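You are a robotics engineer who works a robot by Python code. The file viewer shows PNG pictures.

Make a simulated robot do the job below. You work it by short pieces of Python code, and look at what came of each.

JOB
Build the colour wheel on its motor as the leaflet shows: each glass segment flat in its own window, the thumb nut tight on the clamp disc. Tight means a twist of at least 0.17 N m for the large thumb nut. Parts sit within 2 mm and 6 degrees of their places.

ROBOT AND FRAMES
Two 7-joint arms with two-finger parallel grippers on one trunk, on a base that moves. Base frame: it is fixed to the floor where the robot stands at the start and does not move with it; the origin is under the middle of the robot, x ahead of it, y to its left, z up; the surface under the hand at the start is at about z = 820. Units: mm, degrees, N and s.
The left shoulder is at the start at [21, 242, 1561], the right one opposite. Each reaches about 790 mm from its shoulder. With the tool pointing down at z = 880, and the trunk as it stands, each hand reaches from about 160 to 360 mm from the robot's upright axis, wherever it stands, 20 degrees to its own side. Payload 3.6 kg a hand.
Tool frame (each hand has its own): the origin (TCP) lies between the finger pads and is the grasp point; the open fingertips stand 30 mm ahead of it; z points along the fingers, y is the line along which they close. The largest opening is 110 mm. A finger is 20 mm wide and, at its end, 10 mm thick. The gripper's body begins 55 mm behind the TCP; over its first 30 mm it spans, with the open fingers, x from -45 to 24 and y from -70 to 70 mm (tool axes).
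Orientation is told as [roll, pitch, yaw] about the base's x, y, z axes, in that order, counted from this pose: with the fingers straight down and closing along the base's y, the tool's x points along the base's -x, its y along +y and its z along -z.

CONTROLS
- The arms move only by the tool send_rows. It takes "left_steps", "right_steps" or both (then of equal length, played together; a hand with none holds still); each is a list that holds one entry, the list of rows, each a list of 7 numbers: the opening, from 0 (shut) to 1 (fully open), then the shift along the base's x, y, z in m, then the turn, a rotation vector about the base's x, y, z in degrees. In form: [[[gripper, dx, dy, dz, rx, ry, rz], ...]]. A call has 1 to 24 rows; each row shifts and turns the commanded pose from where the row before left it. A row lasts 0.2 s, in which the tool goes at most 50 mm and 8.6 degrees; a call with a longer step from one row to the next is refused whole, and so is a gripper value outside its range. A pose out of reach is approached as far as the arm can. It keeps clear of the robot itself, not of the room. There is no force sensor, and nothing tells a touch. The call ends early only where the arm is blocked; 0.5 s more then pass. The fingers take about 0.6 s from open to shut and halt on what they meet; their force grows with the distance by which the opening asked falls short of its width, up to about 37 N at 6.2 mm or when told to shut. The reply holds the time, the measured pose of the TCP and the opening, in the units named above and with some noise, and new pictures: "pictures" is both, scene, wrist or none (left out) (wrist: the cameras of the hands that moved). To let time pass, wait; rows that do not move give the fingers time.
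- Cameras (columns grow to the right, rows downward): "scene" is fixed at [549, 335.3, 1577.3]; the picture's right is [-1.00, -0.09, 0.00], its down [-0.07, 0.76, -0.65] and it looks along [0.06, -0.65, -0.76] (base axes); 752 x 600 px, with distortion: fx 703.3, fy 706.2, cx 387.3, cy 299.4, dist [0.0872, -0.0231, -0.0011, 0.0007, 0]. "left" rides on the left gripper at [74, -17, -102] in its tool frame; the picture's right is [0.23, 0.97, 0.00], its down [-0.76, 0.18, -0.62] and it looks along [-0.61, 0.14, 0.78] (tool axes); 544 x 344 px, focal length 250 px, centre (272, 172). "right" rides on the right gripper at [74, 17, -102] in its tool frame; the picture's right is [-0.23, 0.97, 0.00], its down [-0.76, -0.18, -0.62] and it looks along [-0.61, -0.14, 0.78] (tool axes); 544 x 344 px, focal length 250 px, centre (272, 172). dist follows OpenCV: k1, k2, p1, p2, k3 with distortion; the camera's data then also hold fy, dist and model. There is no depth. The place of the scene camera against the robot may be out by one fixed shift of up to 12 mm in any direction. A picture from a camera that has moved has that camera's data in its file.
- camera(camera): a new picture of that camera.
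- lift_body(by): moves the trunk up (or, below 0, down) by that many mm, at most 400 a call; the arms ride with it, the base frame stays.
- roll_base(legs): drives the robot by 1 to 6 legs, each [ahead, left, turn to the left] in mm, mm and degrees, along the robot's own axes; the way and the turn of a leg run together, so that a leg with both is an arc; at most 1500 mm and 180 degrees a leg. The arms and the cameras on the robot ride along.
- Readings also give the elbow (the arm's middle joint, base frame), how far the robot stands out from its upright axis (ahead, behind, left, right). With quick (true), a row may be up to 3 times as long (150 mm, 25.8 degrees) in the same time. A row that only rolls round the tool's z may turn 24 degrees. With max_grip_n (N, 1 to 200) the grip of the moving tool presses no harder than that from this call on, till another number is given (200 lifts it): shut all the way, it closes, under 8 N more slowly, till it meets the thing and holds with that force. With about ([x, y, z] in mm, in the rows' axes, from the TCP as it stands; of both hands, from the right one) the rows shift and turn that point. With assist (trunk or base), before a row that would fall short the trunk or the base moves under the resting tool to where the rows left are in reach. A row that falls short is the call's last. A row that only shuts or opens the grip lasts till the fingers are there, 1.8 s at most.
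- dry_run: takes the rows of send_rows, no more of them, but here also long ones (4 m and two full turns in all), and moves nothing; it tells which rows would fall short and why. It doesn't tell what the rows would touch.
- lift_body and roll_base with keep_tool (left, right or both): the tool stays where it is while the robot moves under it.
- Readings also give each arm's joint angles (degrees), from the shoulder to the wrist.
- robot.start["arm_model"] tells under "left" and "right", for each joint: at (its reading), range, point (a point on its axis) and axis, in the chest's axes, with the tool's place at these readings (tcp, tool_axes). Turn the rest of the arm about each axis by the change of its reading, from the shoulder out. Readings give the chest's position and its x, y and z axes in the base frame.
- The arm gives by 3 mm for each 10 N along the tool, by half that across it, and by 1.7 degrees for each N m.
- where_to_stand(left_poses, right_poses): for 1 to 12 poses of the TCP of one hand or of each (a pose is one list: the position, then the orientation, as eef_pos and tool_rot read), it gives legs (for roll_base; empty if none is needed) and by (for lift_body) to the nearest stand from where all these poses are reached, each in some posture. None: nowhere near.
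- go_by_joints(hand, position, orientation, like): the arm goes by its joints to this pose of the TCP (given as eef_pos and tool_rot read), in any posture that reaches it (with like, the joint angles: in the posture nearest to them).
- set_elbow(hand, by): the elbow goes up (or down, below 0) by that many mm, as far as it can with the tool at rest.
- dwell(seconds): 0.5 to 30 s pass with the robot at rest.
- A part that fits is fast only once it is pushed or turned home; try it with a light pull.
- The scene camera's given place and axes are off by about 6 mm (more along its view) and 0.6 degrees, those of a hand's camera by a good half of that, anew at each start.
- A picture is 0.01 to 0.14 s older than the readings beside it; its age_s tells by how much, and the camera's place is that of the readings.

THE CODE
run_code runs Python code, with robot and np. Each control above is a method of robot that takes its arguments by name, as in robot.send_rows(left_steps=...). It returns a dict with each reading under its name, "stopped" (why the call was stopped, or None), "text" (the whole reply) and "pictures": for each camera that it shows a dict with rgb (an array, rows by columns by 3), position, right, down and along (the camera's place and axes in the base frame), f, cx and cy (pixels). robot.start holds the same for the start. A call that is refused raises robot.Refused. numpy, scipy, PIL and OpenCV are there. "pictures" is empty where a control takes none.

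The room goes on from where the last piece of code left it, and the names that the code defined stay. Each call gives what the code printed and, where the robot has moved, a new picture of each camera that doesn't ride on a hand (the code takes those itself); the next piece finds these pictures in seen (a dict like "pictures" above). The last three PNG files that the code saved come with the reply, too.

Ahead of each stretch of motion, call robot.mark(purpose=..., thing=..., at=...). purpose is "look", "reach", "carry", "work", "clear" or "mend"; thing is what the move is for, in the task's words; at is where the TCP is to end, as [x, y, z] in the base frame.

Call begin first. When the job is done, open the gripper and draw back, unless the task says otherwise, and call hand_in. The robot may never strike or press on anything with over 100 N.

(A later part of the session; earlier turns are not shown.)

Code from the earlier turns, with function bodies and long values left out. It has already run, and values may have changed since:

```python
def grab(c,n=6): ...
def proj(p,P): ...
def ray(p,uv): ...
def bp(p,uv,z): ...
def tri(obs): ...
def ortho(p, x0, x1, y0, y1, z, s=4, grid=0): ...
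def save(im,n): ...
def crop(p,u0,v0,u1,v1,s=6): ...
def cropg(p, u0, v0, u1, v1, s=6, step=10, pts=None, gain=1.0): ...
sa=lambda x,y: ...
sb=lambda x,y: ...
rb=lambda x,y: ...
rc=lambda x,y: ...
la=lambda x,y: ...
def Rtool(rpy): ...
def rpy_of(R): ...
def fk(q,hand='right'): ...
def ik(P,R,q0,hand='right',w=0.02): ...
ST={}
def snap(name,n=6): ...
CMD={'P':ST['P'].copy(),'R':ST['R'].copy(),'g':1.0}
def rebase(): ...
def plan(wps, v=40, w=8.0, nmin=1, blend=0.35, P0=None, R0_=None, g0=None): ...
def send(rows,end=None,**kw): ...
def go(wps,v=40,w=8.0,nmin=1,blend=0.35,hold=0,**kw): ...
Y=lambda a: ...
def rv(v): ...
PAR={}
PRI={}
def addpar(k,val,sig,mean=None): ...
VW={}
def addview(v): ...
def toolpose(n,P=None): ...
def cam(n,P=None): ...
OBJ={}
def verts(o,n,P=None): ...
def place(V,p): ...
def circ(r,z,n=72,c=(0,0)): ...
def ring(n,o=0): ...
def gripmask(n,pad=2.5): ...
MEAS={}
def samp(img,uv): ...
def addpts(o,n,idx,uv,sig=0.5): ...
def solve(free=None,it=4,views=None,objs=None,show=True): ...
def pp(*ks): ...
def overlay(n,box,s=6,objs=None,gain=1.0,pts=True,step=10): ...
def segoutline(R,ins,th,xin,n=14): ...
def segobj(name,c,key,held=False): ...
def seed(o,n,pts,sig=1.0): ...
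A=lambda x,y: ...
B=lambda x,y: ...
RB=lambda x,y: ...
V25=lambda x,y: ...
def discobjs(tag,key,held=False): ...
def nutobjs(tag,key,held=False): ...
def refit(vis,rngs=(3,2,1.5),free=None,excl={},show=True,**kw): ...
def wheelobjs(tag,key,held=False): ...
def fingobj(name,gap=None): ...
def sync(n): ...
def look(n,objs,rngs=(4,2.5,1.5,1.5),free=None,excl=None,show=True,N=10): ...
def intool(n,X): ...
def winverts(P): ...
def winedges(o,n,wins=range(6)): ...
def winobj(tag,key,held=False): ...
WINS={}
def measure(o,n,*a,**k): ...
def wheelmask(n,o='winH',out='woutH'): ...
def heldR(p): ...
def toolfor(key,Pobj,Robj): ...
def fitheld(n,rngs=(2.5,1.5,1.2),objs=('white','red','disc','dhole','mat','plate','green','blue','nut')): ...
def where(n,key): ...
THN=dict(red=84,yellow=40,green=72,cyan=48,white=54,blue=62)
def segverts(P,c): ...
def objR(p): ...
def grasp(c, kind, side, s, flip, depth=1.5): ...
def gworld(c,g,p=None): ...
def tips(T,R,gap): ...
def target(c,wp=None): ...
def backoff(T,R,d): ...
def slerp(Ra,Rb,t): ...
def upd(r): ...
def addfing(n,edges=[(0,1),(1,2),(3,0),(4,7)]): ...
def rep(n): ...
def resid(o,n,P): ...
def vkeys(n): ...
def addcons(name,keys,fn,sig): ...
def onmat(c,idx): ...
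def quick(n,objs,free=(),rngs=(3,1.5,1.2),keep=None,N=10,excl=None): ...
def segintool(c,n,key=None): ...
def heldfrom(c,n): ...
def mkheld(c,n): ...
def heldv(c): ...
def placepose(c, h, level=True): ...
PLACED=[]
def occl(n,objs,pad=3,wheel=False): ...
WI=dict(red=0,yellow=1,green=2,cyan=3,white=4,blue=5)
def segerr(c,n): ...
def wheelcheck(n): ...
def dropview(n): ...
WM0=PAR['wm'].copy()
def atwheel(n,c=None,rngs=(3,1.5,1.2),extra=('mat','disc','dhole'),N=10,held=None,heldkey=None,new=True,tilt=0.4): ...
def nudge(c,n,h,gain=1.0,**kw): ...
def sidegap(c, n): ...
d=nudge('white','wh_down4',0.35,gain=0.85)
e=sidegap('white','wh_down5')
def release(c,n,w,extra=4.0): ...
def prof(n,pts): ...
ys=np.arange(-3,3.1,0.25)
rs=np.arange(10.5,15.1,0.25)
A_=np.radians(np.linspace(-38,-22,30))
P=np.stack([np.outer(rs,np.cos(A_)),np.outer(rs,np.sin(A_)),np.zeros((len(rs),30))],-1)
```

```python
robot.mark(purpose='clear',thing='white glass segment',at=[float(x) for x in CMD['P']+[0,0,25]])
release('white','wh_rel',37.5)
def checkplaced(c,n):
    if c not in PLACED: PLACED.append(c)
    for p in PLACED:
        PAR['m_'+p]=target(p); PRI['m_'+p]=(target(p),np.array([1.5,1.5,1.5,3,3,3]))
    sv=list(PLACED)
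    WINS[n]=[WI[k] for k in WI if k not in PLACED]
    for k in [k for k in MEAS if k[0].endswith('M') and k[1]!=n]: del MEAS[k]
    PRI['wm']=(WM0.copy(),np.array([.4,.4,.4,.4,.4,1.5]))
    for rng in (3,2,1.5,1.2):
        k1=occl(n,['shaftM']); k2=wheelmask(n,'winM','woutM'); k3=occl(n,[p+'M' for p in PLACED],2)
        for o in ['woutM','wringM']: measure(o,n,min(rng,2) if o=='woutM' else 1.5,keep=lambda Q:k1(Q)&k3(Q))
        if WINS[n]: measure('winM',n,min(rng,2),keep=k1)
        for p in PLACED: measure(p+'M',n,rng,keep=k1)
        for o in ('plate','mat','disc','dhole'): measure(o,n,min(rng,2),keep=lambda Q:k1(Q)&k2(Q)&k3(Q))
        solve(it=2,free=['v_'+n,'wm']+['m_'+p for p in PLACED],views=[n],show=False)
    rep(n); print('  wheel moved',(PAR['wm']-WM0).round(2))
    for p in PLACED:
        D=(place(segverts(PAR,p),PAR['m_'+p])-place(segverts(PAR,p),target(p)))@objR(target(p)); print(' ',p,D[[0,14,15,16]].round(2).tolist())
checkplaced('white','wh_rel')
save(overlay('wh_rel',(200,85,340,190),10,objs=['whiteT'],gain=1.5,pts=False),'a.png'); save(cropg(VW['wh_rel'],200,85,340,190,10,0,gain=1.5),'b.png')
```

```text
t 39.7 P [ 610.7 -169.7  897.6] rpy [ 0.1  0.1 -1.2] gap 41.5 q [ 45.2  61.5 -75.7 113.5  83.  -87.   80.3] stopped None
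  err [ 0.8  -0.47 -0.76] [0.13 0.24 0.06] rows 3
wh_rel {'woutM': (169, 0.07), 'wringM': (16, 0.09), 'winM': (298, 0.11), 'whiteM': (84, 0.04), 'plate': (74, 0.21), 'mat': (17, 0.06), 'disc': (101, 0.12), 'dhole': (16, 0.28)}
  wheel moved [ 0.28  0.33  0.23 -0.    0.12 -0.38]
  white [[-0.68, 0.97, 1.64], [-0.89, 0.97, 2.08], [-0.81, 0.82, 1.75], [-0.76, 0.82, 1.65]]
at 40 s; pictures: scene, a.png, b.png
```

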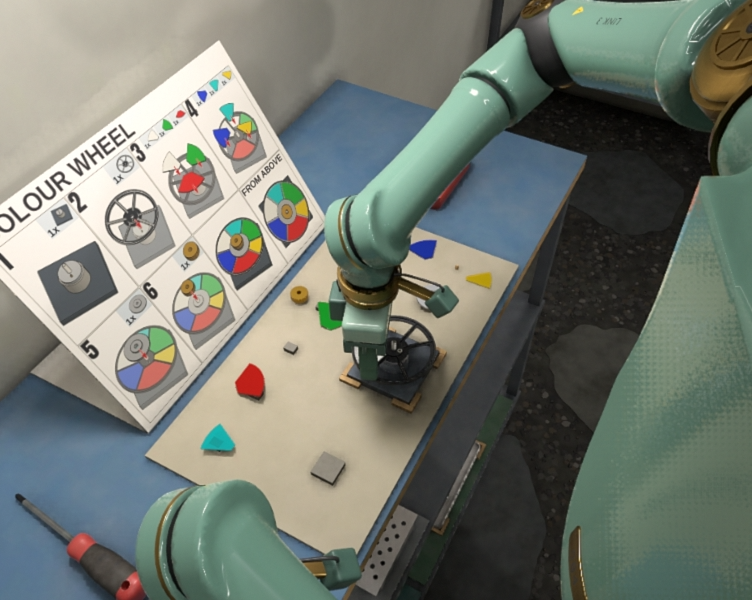

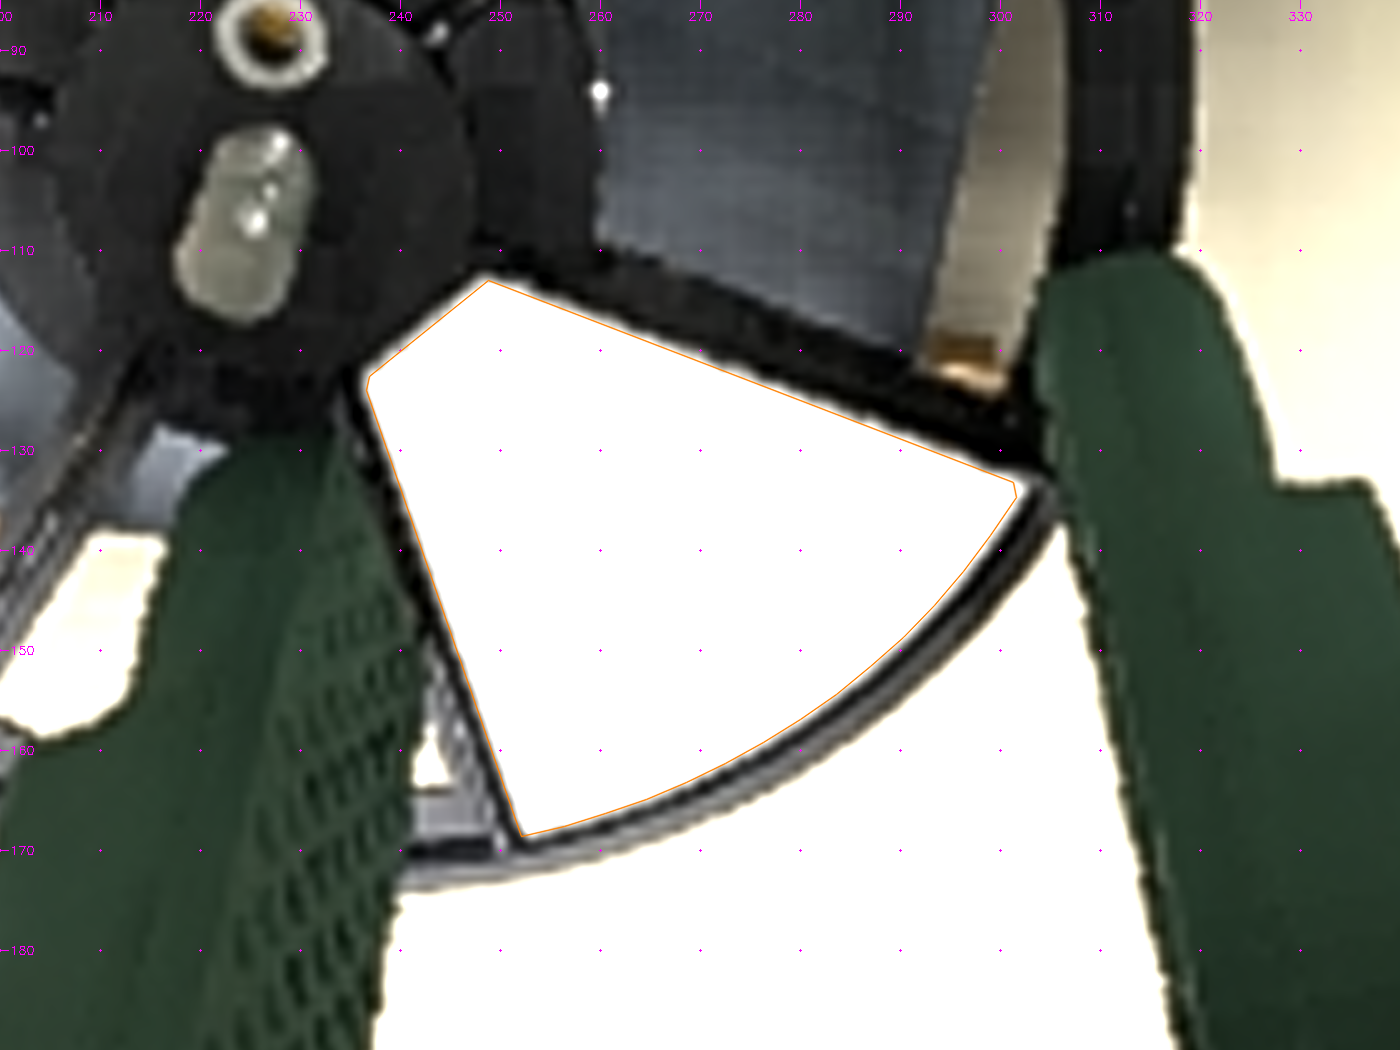

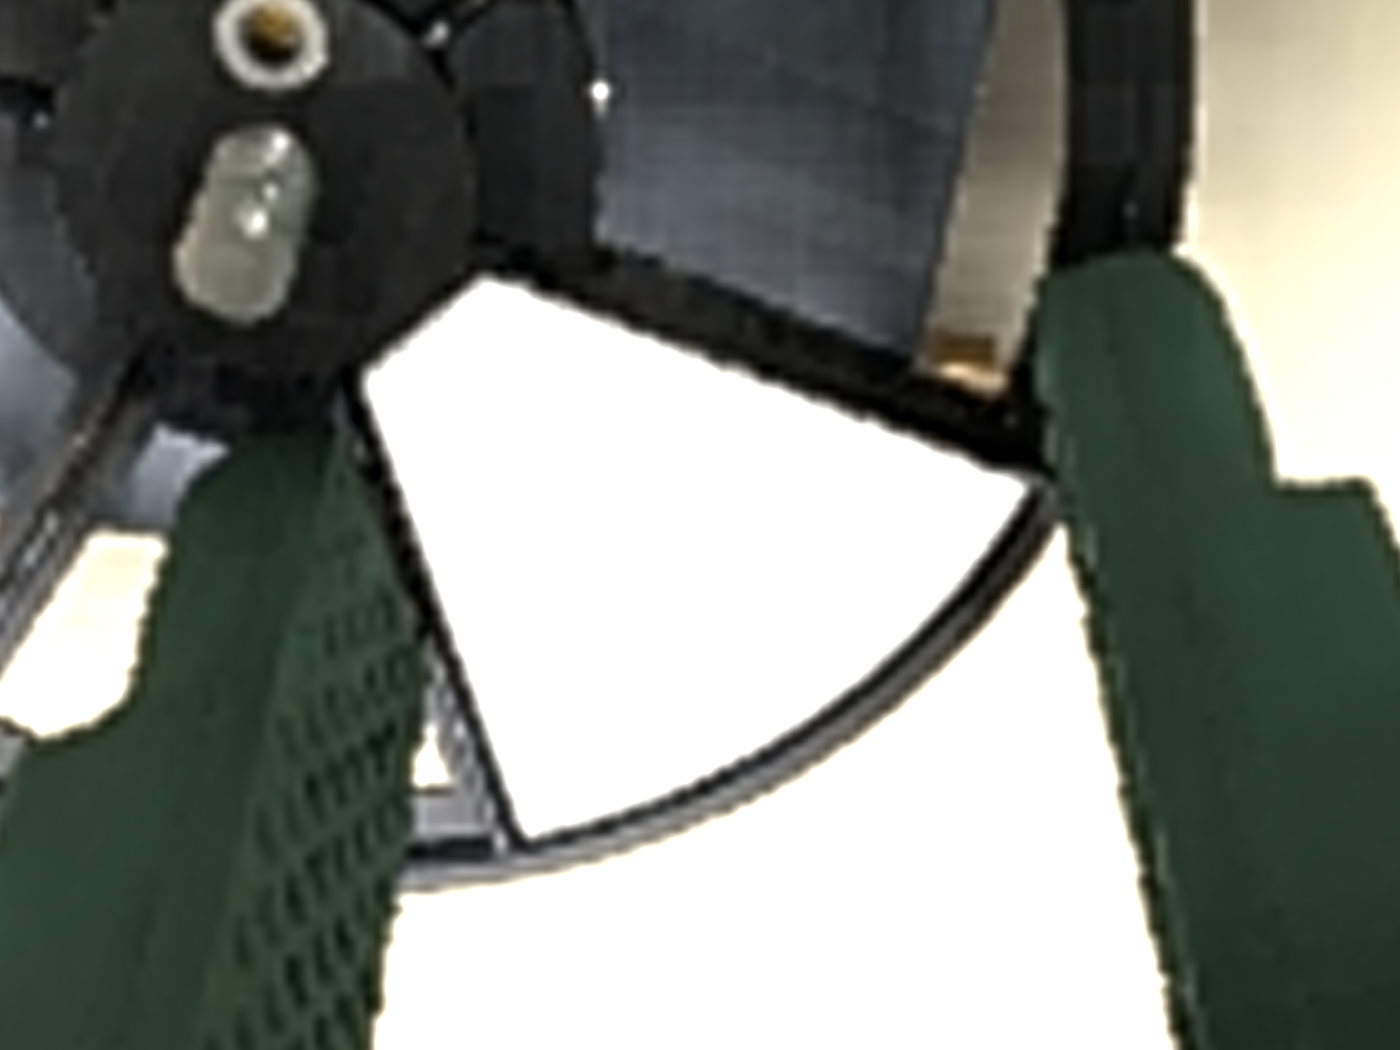

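```python
sync('wh_rel')
gg=grasp('green','rad',1,14.5,-1,1.0); T,R=gworld('green',gg); print(T,rpy_of(R))
P=CMD['P']; Ra=CMD['R']; H=backoff(T,R,18)
r=go([(P+[0,0,12],Ra,None,8)],blend=0.2)
robot.mark(purpose='reach',thing='green glass segment',at=[float(x) for x in T])
r=go([(P+[6,-4,24],Ra,None,16),(np.array([675,-250,900.]),slerp(Ra,R,0.8),44/110),(H,R,44/110,16)],v=30,hold=1)
quick('g_hi',['green','mat','nhole','nut','red'])
def scenecheck(n,N=14):
    s=grab('scene',N); s['name']=n; addview(s)
    WINS[n]=[WI[k] for k in WI if k not in PLACED]
    return s
S1=scenecheck('S1')
save(overlay('S1',(340,305,450,400),12,objs=['whiteT','woutM'],pts=False),'a.png')
save(overlay('g_hi',(160,50,400,215),6),'b.png')
```

```text
sync wh_rel true-cmd [ 0.23  0.36 -0.91] [ 0.09  0.1  -0.02]
[ 685.61969873 -259.29299639  861.30942181] [ -8.7732003  -11.6154573  -20.59454059]
t 40.7 P [ 610.4 -169.1  910. ] rpy [ 0.1  0.1 -1.2] gap 41.5 q [ 46.2  62.4 -75.3 115.3  84.6 -88.6  81.4] stopped None
  err [ 0.28 -0.23  0.55] [0.04 0.15 0.07] rows 3
t 42.7 P [ 683.9 -253.5  878.5] rpy [ -8.7 -11.5 -20.6] gap 45.3 q [ 45.8  58.8 -73.5  97.7  72.  -85.   91.4] stopped None
  err [ 0.67  1.96 -0.23] [0.11 0.08 0.01] rows 8
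g_hi {'green': (117, 0.21), 'nhole': (16, 0.07), 'nut': (42, 0.22), 'red': (123, 0.09)}
v_g_hi [-0.03 -0.04 -0.07 -0.88  0.08 -0.24] +- [0.03 0.05 0.03 0.07 0.08 0.1 ]
  true-cmd [ 0.08  1.72 -0.59] in tool [0.64 1.69 0.22] [ 0.18 -0.02 -0.  ]
at 43 s; pictures: scene, a.png, b.png
```

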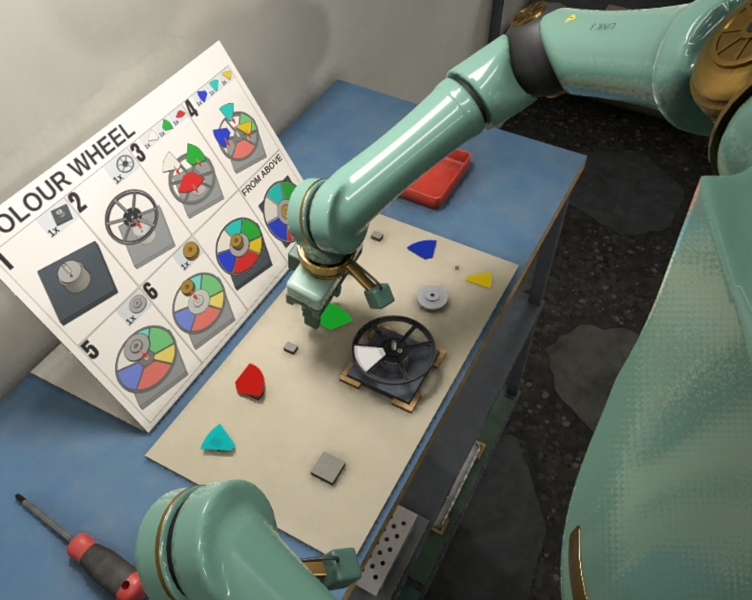

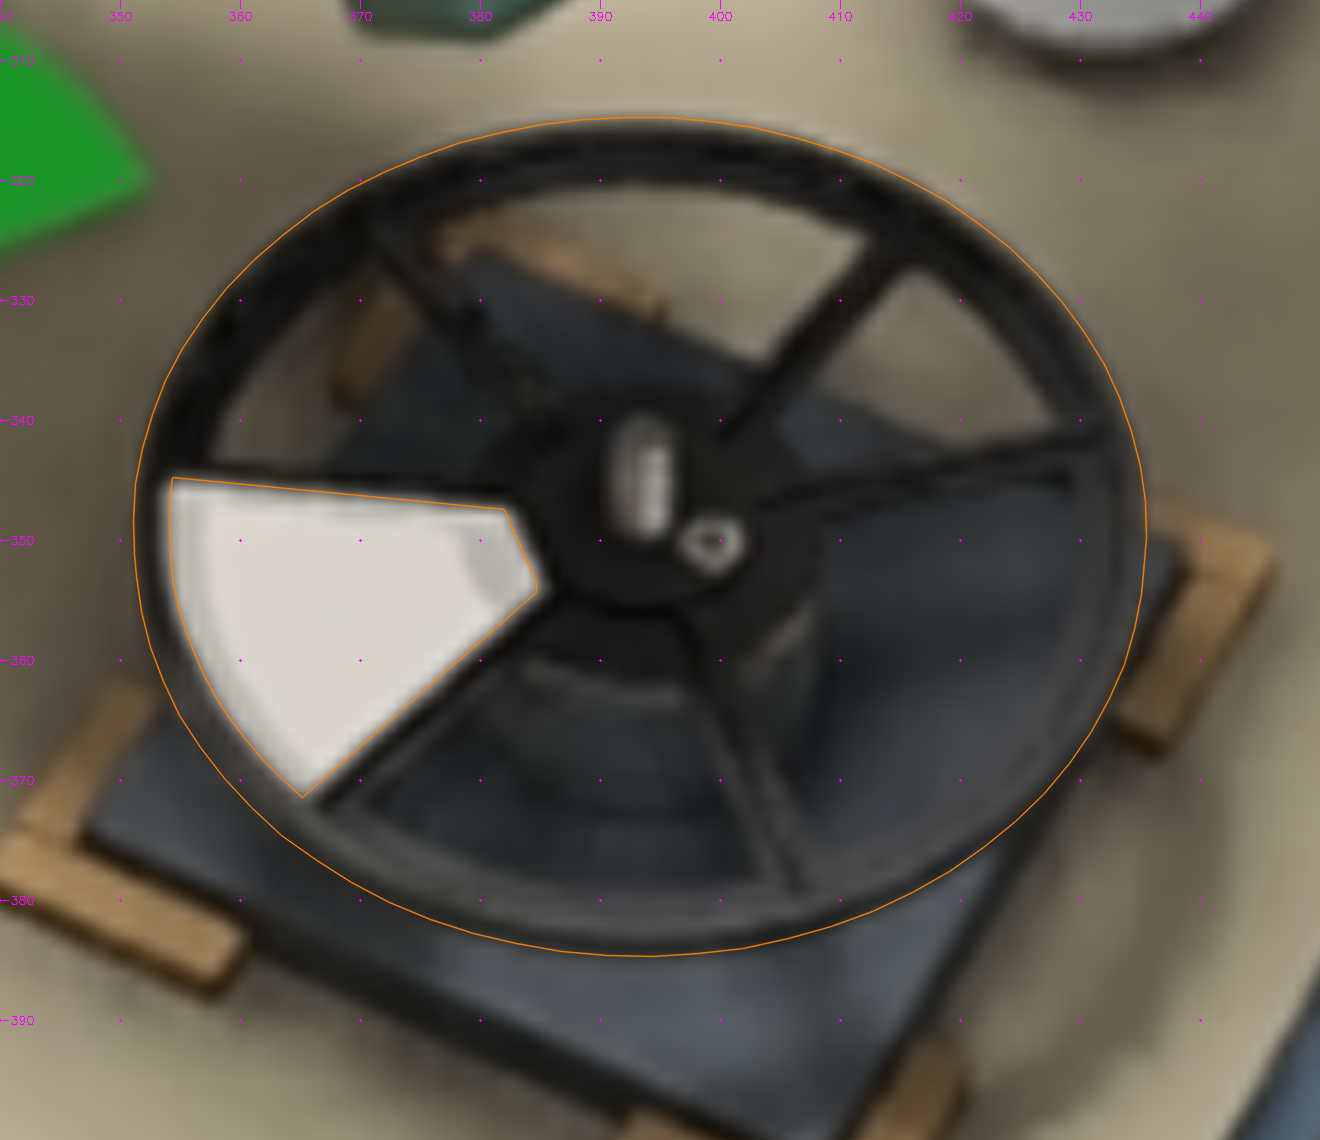

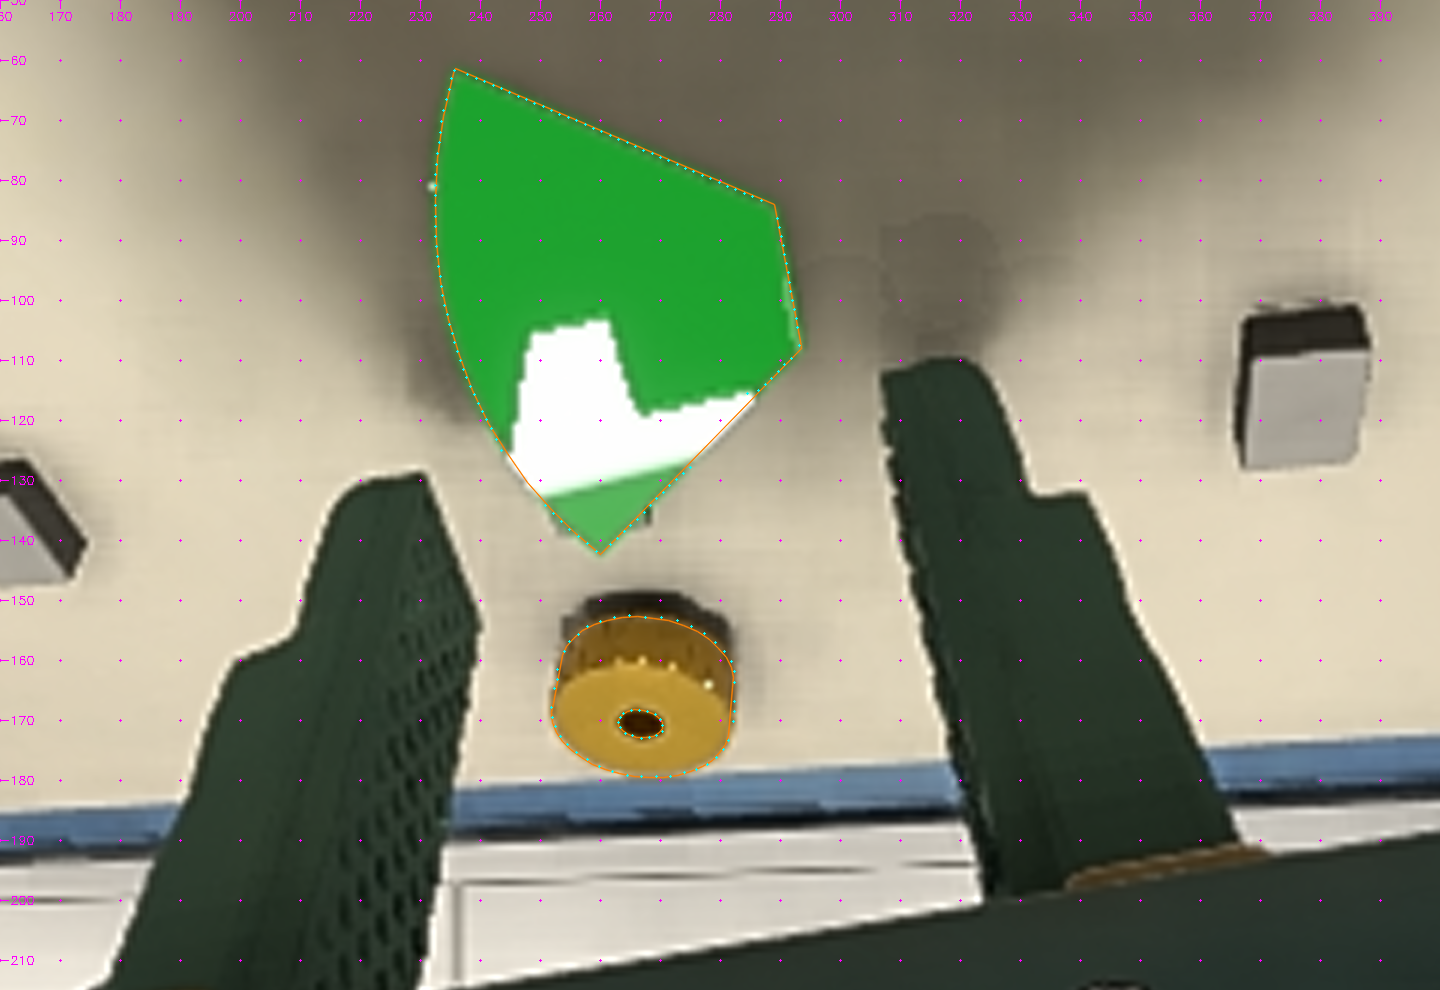

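```python
def twoview(sn,hn,cs=None):
    for p in (cs or PLACED):
        addpar('bm_'+p,[0,0],[.6,.6]); OBJ[p+'M']['bias']='bm_'+p; OBJ[p+'M']['keys']=['m_'+p,'sg','g_'+p,'bm_'+p]
        for rng in (1.5,1.2):
            measure(p+'M',sn,rng,keep=occl(sn,['shaftM'],1))
            solve(it=2,free=['m_'+p,'bm_'+p],views=[sn,hn],objs=[p+'M'],show=False)
        D=(place(segverts(PAR,p),PAR['m_'+p])-place(segverts(PAR,p),target(p)))@objR(target(p)); print(' ',p,D[[0,14,15,16]].round(2).tolist(),PAR['bm_'+p].round(2))
twoview('S1','wh_rel')
for k in [k for k in MEAS if k[0].endswith('M') or k[0]=='whiteH']: del MEAS[k]
for n_ in ['wh_down3','wh_down4','wh_down5']: dropview(n_)
n='g_hi'
for rng in (1.5,1.2):
    for o in ['green','mat','nhole','nut','red']: measure(o,n,rng)
    solve(it=2,show=False)
rep(n); pp('he','mat','p_green','p_red','np','ng','sg','v_g_hi','mp','plate')
print((verts('green','S0')[17:,2]-PAR['mat'][2]).round(1)[[0,14,15,16]])
gg=grasp('green','rad',1,14.5,-1,1.0); T,R=gworld('green',gg); print(T,rpy_of(R),gg[2],(tips(T,R,gg[2]+5)[:,2]-PAR['mat'][2]).round(1))
```

```text
white [[0.21, 0.25, -0.47], [-0.27, 0.24, 0.66], [-0.08, -0.11, -0.02], [0.03, -0.11, -0.29]] [-0.32 -0.24]
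g_hi {'green': (118, 0.07), 'nhole': (16, 0.12), 'nut': (42, 0.12), 'red': (123, 0.07)}
he [ 0.1   0.08  0.1   2.71  0.63 -4.75] +- [0.03 0.03 0.02 0.18 0.09 0.29]
mat [ 641.17 -212.78  824.71    0.      0.    -22.8   139.57  249.22] +- [0.18 0.15 0.34 0.   0.   0.04 0.12 0.21]
p_green [ 675.76 -261.06  830.94  -12.74   -8.06 -111.29] +- [0.21 0.21 0.35 0.32 0.25 0.17]
p_red [ 764.41 -145.72  831.98    6.08   14.79 -153.36] +- [0.27 0.18 0.34 0.09 0.14 0.15]
np [ 726.96 -294.32  837.23    0.      0.      0.  ] +- [0.21 0.18 0.35 0.   0.   0.  ]
ng [12.16  8.73  3.15] +- [0.04 0.14 0.03]
sg [49.78  1.59  1.8 ] +- [0.16 0.09 0.06]
v_g_hi [-0.01 -0.01 -0.04 -0.8  -0.24 -0.19] +- [0.05 0.05 0.04 0.2  0.22 0.2 ]
mp [ 583.99 -189.3   862.07    0.      0.    156.52] +- [0.2  0.21 0.47 0.   0.   0.77]
plate [ 584.24 -188.9   835.98    0.      0.    -22.94   44.61   44.76] +- [0.19 0.16 0.4  0.   0.   0.05 0.07 0.07]
[ 0.  11.8  3.2 -0. ]
[ 685.26427087 -259.03985149  861.87810197] [ -9.07626475 -12.08233244 -20.3237743 ] 36.41907152727734 [ 2.9  1.4  7.1  5.6  9.3 10.8 13.5 15. ]
at 43 s; pictures: none, as the robot has not moved
```

```python
TIP=137.64-102+PAR['he'][5]; print(TIP)
WM0=np.r_[PAR['mp'][:2]+[0.3,0.2],PAR['mp'][2]+4.2,0,0,156.5]; PAR['wm']=WM0.copy(); print(WM0)
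for k in ['he','sc','fg']: PRI[k]=(PAR[k].copy(),np.full(len(PAR[k]),1e-3))
sync('g_hi')
gg=grasp('green','rad',1,14.8,-1,30-(TIP-2.0)); T,R=gworld('green',gg)
r=go([(backoff(T,R,5),R,42.5/110,7),(T,R,42.5/110,3)],hold=1)
quick('g_at',['green','nhole','nut','red'])
print(segintool('green','g_at')); Tt,Rt_=toolpose('g_at'); print((tips(Tt,Rt_,ST['gap'])[:,2]-PAR['mat'][2]).round(1))
save(overlay('g_at',(190,60,350,185),9),'a.png')
```

```text
30.885070036333747
[ 584.29468022 -189.09609339  866.27001768    0.            0.
  156.5       ]
  sync g_hi true-cmd [ 0.16  1.4  -0.54] [0.2  0.01 0.02]
t 44.3 P [ 687.  -260.   863.6] rpy [ -9.5 -11.7 -20.4] gap 45.3 q [ 44.8  57.2 -73.8  94.1  69.7 -82.9  89.9] stopped None
  err [ 1.44 -0.85  1.77] [-0.26  0.5  -0.16] rows 6
g_at {'green': (145, 0.09), 'nhole': (16, 0.06), 'nut': (44, 0.14), 'red': (99, 0.06)}
v_g_at [-0.04  0.   -0.05 -0.79 -0.89 -0.94] +- [0.03 0.05 0.04 0.07 0.07 0.09]
  true-cmd [ 0.6  -0.96 -0.16] in tool [-0.85 -0.62  0.45] [-0.28  0.38 -0.24]
[[ 43.45  -9.07  28.72]
 [-12.47  -8.96  28.45]
 [  7.94  19.03  28.33]
 [ 23.15  19.    28.41]]
[ 2.3  0.7  6.4  4.8  9.6 11.2 13.7 15.3]
at 44 s; pictures: scene, a.png
```

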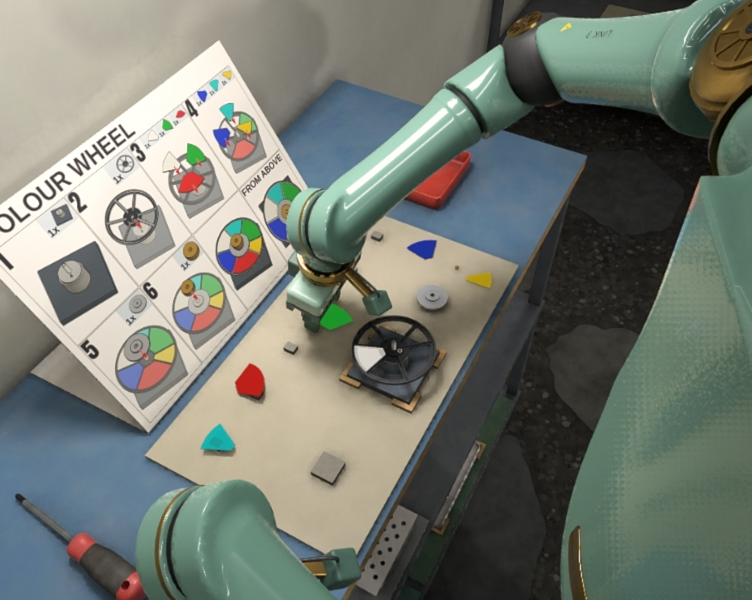

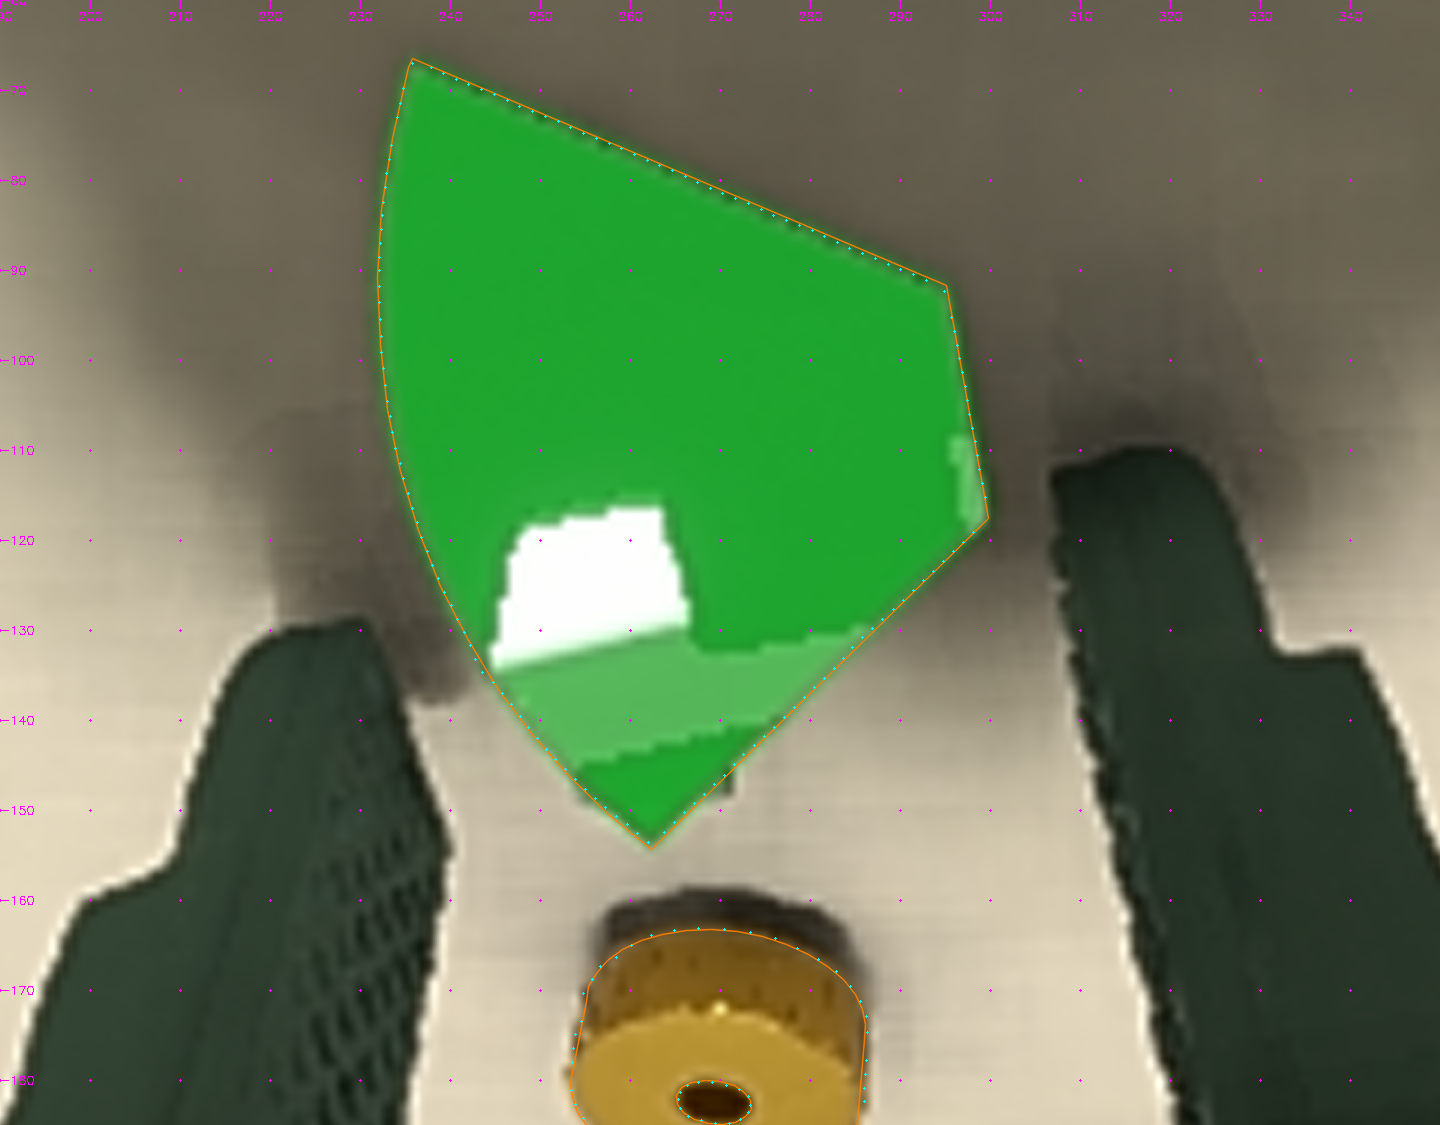

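```python
sync('g_at')
r=go([(CMD['P']+CMD['R']@np.array([2.0,0.5,-0.2]),None,41/110)],nmin=2,blend=0.01,hold=1)
quick('g_at2',['green','nhole','nut','red']); S=segintool('green','g_at2'); print(S)
if S[2,0]<7.2 and 27.5<S[:,2].mean()<29.4:
    r=send([[0.25,0,0,0,0,0,0]]*4,(CMD['P'],CMD['R'],0.25))
    mkheld('green','g_at2'); print(PAR['h_green'])
    quick('g_grip',['greenH','nhole','nut','red'],free=['h_green']); print(heldv('green')); print(segintool('green','g_grip'))
    save(overlay('g_grip',(190,60,350,185),9),'a.png')
```

```text
sync g_at true-cmd [ 0.6  -0.96 -0.16] [-0.28  0.38 -0.24]
t 45.0 P [ 685.3 -260.3  862.2] rpy [ -9.5 -11.9 -20.5] gap 42.2 q [ 44.6  57.4 -73.8  94.6  69.4 -82.9  90.3] stopped None
  err [ 0.81 -1.37  0.83] [-0.04 -0.07 -0.02] rows 3
g_at2 {'green': (146, 0.11), 'nhole': (16, 0.13), 'nut': (44, 0.11), 'red': (98, 0.07)}
v_g_at2 [ 0.04 -0.02 -0.01 -0.87  1.21 -0.39] +- [0.03 0.05 0.04 0.07 0.07 0.09]
  true-cmd [-0.13 -0.4   0.62] in tool [-0.15 -0.52 -0.53] [ 0.01 -0.09 -0.07]
[[ 41.62  -9.13  29.4 ]
 [-14.31  -8.93  29.19]
 [  6.15  19.02  29.06]
 [ 21.36  18.97  29.12]]
t 46.4 P [ 685.3 -260.2  862. ] rpy [ -9.5 -11.9 -20.5] gap 35.7 q [ 44.6  57.4 -73.8  94.6  69.5 -82.9  90.2] stopped None
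  err [ 0.81 -1.27  0.63] [-0.04 -0.07 -0.02] rows 4
[-13.68807726   0.15852184 -29.22692475   0.4208552   -0.21045507
 -89.79652265]
g_grip {'greenH': (122, 0.07), 'nhole': (16, 0.15), 'nut': (44, 0.09), 'red': (99, 0.08)}
v_g_grip [ 0.05  0.01  0.01 -0.75  1.23 -0.37] +- [0.04 0.05 0.05 0.14 0.13 0.12]
h_green [-15.02  -0.32 -28.18   1.73   1.19 -93.22] +- [0.13 0.07 0.34 0.61 0.52 0.19]
  true-cmd [ 0.02 -0.31  0.44] in tool [-0.21 -0.35 -0.35] [ 0.05 -0.01 -0.04]
[[ 43.45  -7.93  27.82]
 [-12.37 -11.05  29.08]
 [  6.37  18.05  27.81]
 [ 21.55  18.9   27.47]]
[[ 41.65  -9.27  29.28]
 [-14.28  -9.12  28.99]
 [  6.16  18.85  28.89]
 [ 21.37  18.81  28.97]]
at 46 s; pictures: scene, a.png
```

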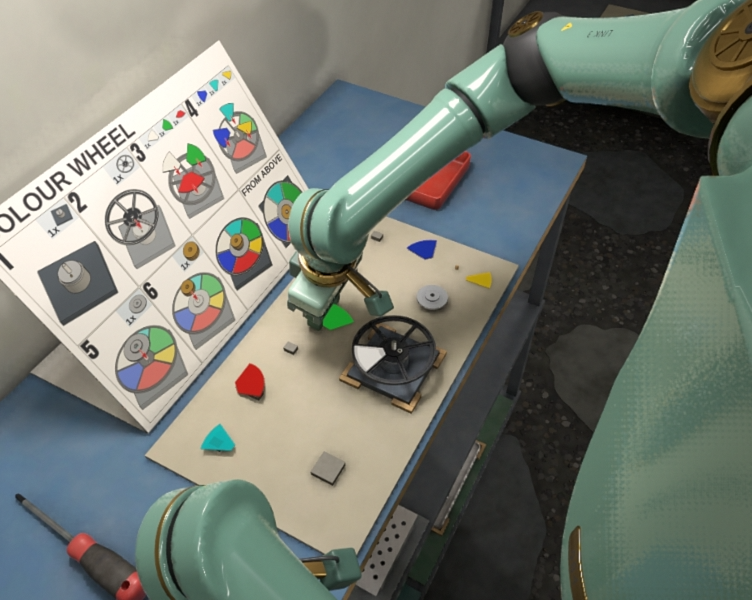

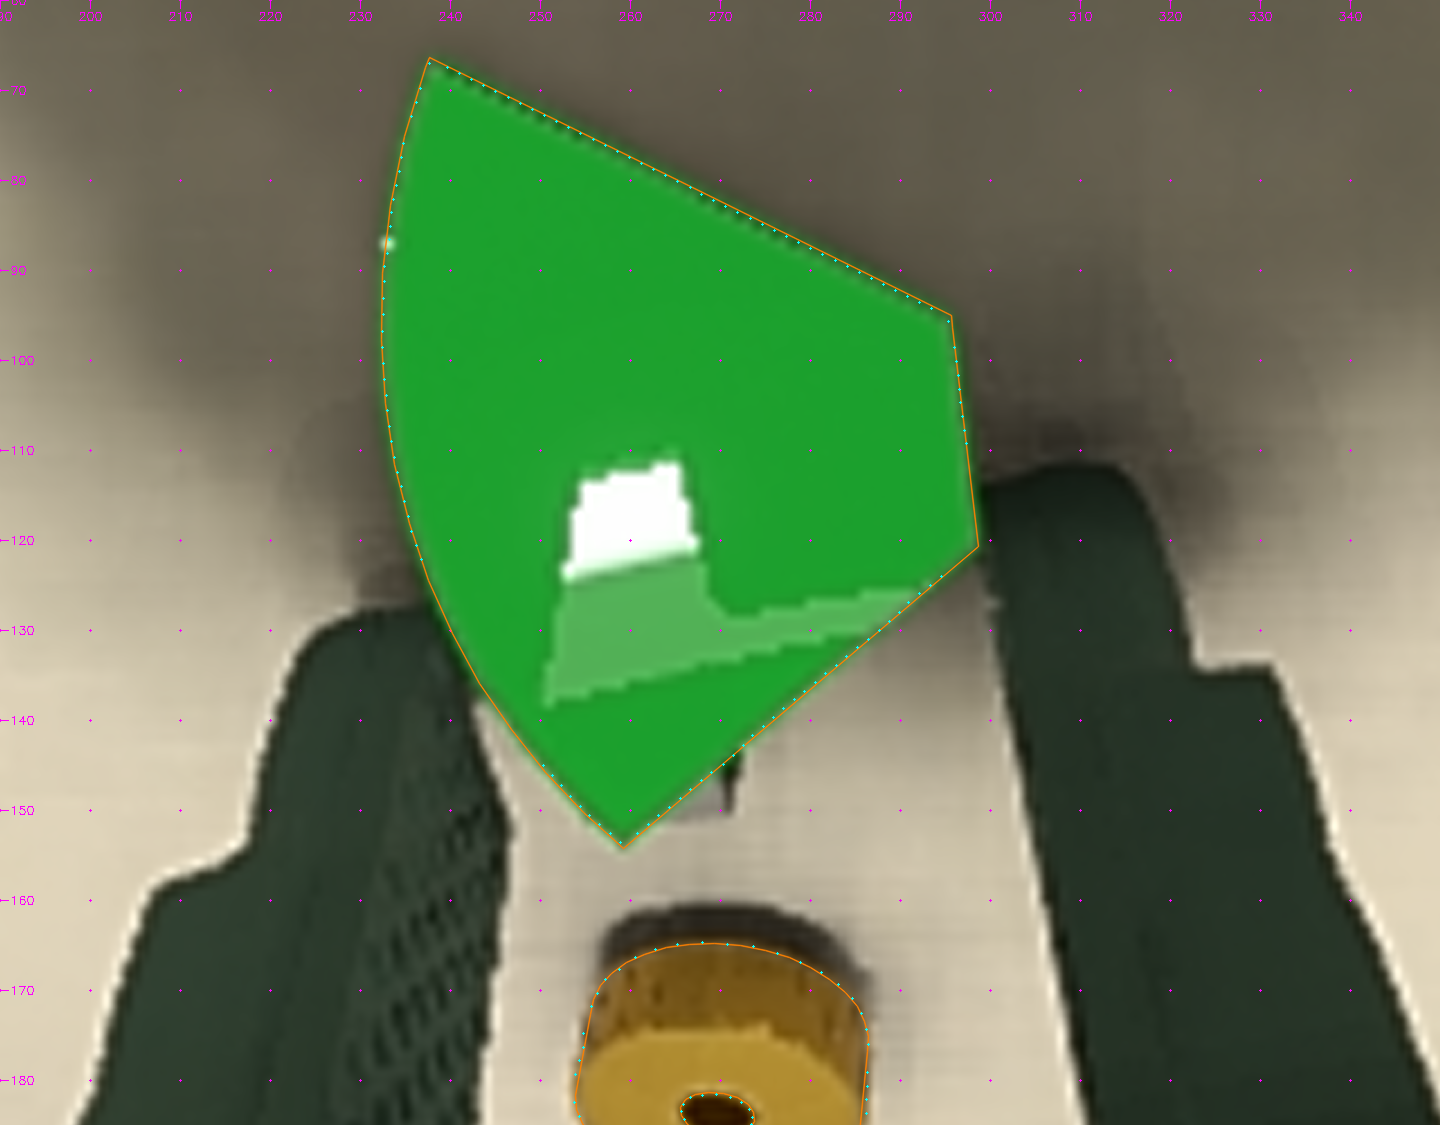

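```python
sync('g_grip')
robot.mark(purpose='carry',thing='green glass segment',at=[float(x) for x in placepose('green',0)[0]])
MEAS.pop(('greenH','g_grip'))
r=go([(backoff(CMD['P'],CMD['R'],8),None,None)],v=5,hold=1)
quick('g_up',['greenH','nhole','nut','red'],free=['h_green']); print(heldv('green'))
save(overlay('g_up',(190,60,350,185),9),'a.png')
```

```text
sync g_grip true-cmd [ 0.02 -0.31  0.44] [ 0.05 -0.01 -0.04]
t 47.4 P [ 682.5 -258.4  870.3] rpy [ -9.4 -12.  -20.5] gap 35.7 q [ 44.9  58.2 -73.6  96.3  70.2 -84.1  91.1] stopped None
  err [-0.96 -0.95  0.77] [-0.03 -0.19  0.04] rows 4
g_up {'greenH': (122, 0.05), 'nhole': (16, 0.06), 'nut': (42, 0.14), 'red': (109, 0.06)}
v_g_up [-0.03  0.03  0.03 -0.07 -0.27 -0.01] +- [0.04 0.05 0.05 0.14 0.13 0.13]
h_green [-14.98  -0.36 -28.37   1.74   1.25 -93.24] +- [0.13 0.07 0.34 0.6  0.51 0.18]
  true-cmd [-0.96  0.   -0.86] in tool [ 1.06 -0.22  0.71] [ 0.02 -0.08  0.02]
[[ 43.42  -7.95  27.97]
 [-12.41 -11.1   29.29]
 [  6.32  18.02  28.  ]
 [ 21.5   18.87  27.64]]
at 47 s; pictures: scene, a.png
```

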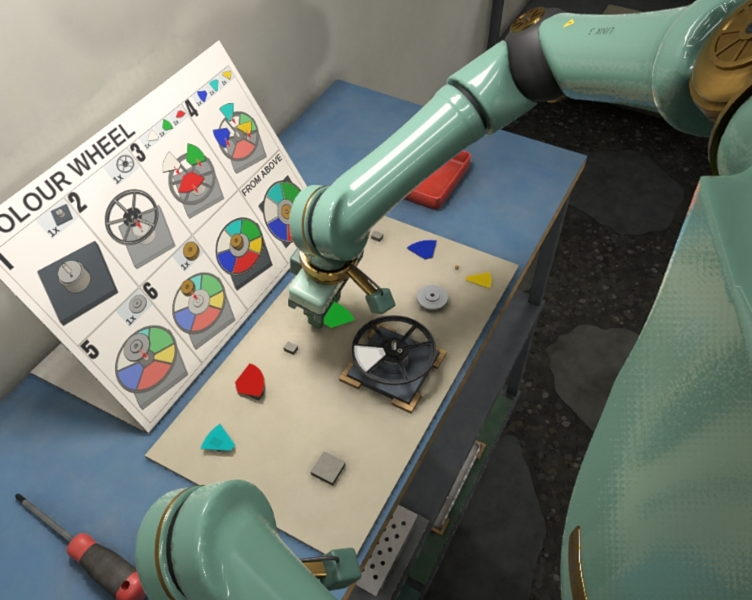

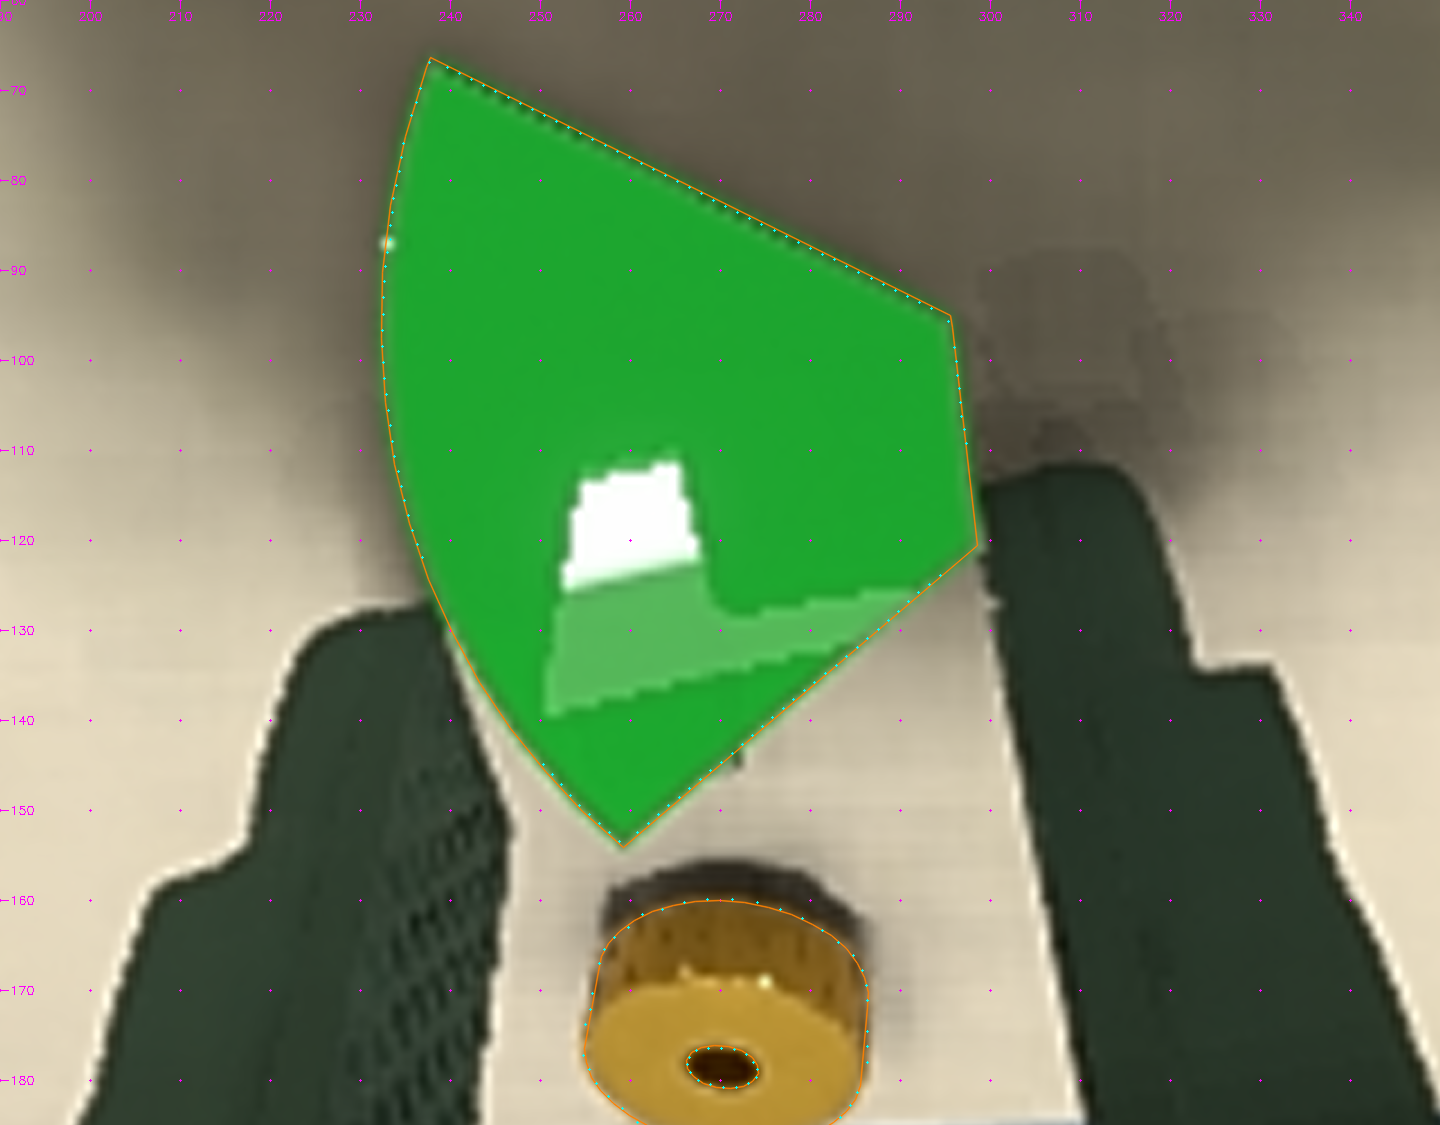

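```python
sync('g_up')
PRI['h_green'][0][:]=PAR['h_green']; PRI['h_green'][0][2:5]=[-28.7,0.9,0.6]; PRI['h_green'][1][:]=[1,1,.25,.4,.4,1]
solve(it=3,free=['h_green'],views=['g_up'],objs=['greenH'],show=False); pp('h_green')
PRI['h_green'][0][:]=PAR['h_green']; PRI['h_green'][1][:]=[.15,.1,.15,.25,.25,.15]
T,R=placepose('green',3); print(T,rpy_of(R))
P=CMD['P']; Ra=CMD['R']
r=go([(np.array([672,-250,915.]),slerp(Ra,R,0.3),None),(T+[3,-4,24],R,None),(T+[0,-0.5,10],R,None,10),(T,R,None,5)],v=30,hold=1)
atwheel('g_over','green'); sidegap('green','g_over')
save(overlay('g_over',(180,10,420,215),6,gain=1.3),'a.png')
```

```text
sync g_up true-cmd [-0.96  0.   -0.86] [ 0.02 -0.08  0.02]
h_green [-14.88  -0.39 -28.63   1.21   0.89 -93.21] +- [0.08 0.05 0.19 0.34 0.3  0.17]
[ 601.49521026 -218.61164009  900.15508772] [0.         0.         7.71275014]
t 50.0 P [ 603.2 -219.7  901.1] rpy [-0.1 -0.2  7.7] gap 35.7 q [ 44.6  69.1 -75.7 113.1  83.8 -80.7  62.7] stopped None
  err [ 1.7  -1.09  0.94] [-0.07 -0.21 -0.01] rows 11
g_over {'greenH': (122, 0.14), 'woutM': (163, 0.08), 'wringM': (16, 0.11), 'winM': (166, 0.09), 'whiteM': (58, 0.09), 'plate': (29, 0.14), 'mat': (23, 0.06), 'disc': (91, 0.12), 'dhole': (16, 0.2)}
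v_g_over [ 0.01 -0.1  -0.08 -0.15  0.84  1.17] +- [0.03 0.04 0.02 0.06 0.06 0.05]
h_green [-14.99  -0.42 -28.48   1.25   0.82 -93.13] +- [0.06 0.04 0.13 0.24 0.21 0.11]
  wheel moved [ 0.07  0.03  0.23 -0.01  0.04 -0.17]
  true-cmd [ 1.   -0.15  1.04] [-0.09 -0.21 -0.13]
  corners off (window frame: out, ccw, up) [[0.38, 1.02, 6.29], [0.24, 1.02, 5.66], [0.3, 0.96, 6.43], [0.33, 0.96, 6.6]]
  tips above wheel [3.7 3.7 3.8 3.8 3.8 3.8 3.9 3.9]
  encroach {'ccw': 0.68, 'cw': -0.97, 'out': 0.77, 'hub': -0.32}
at 50 s; pictures: scene, a.png
```

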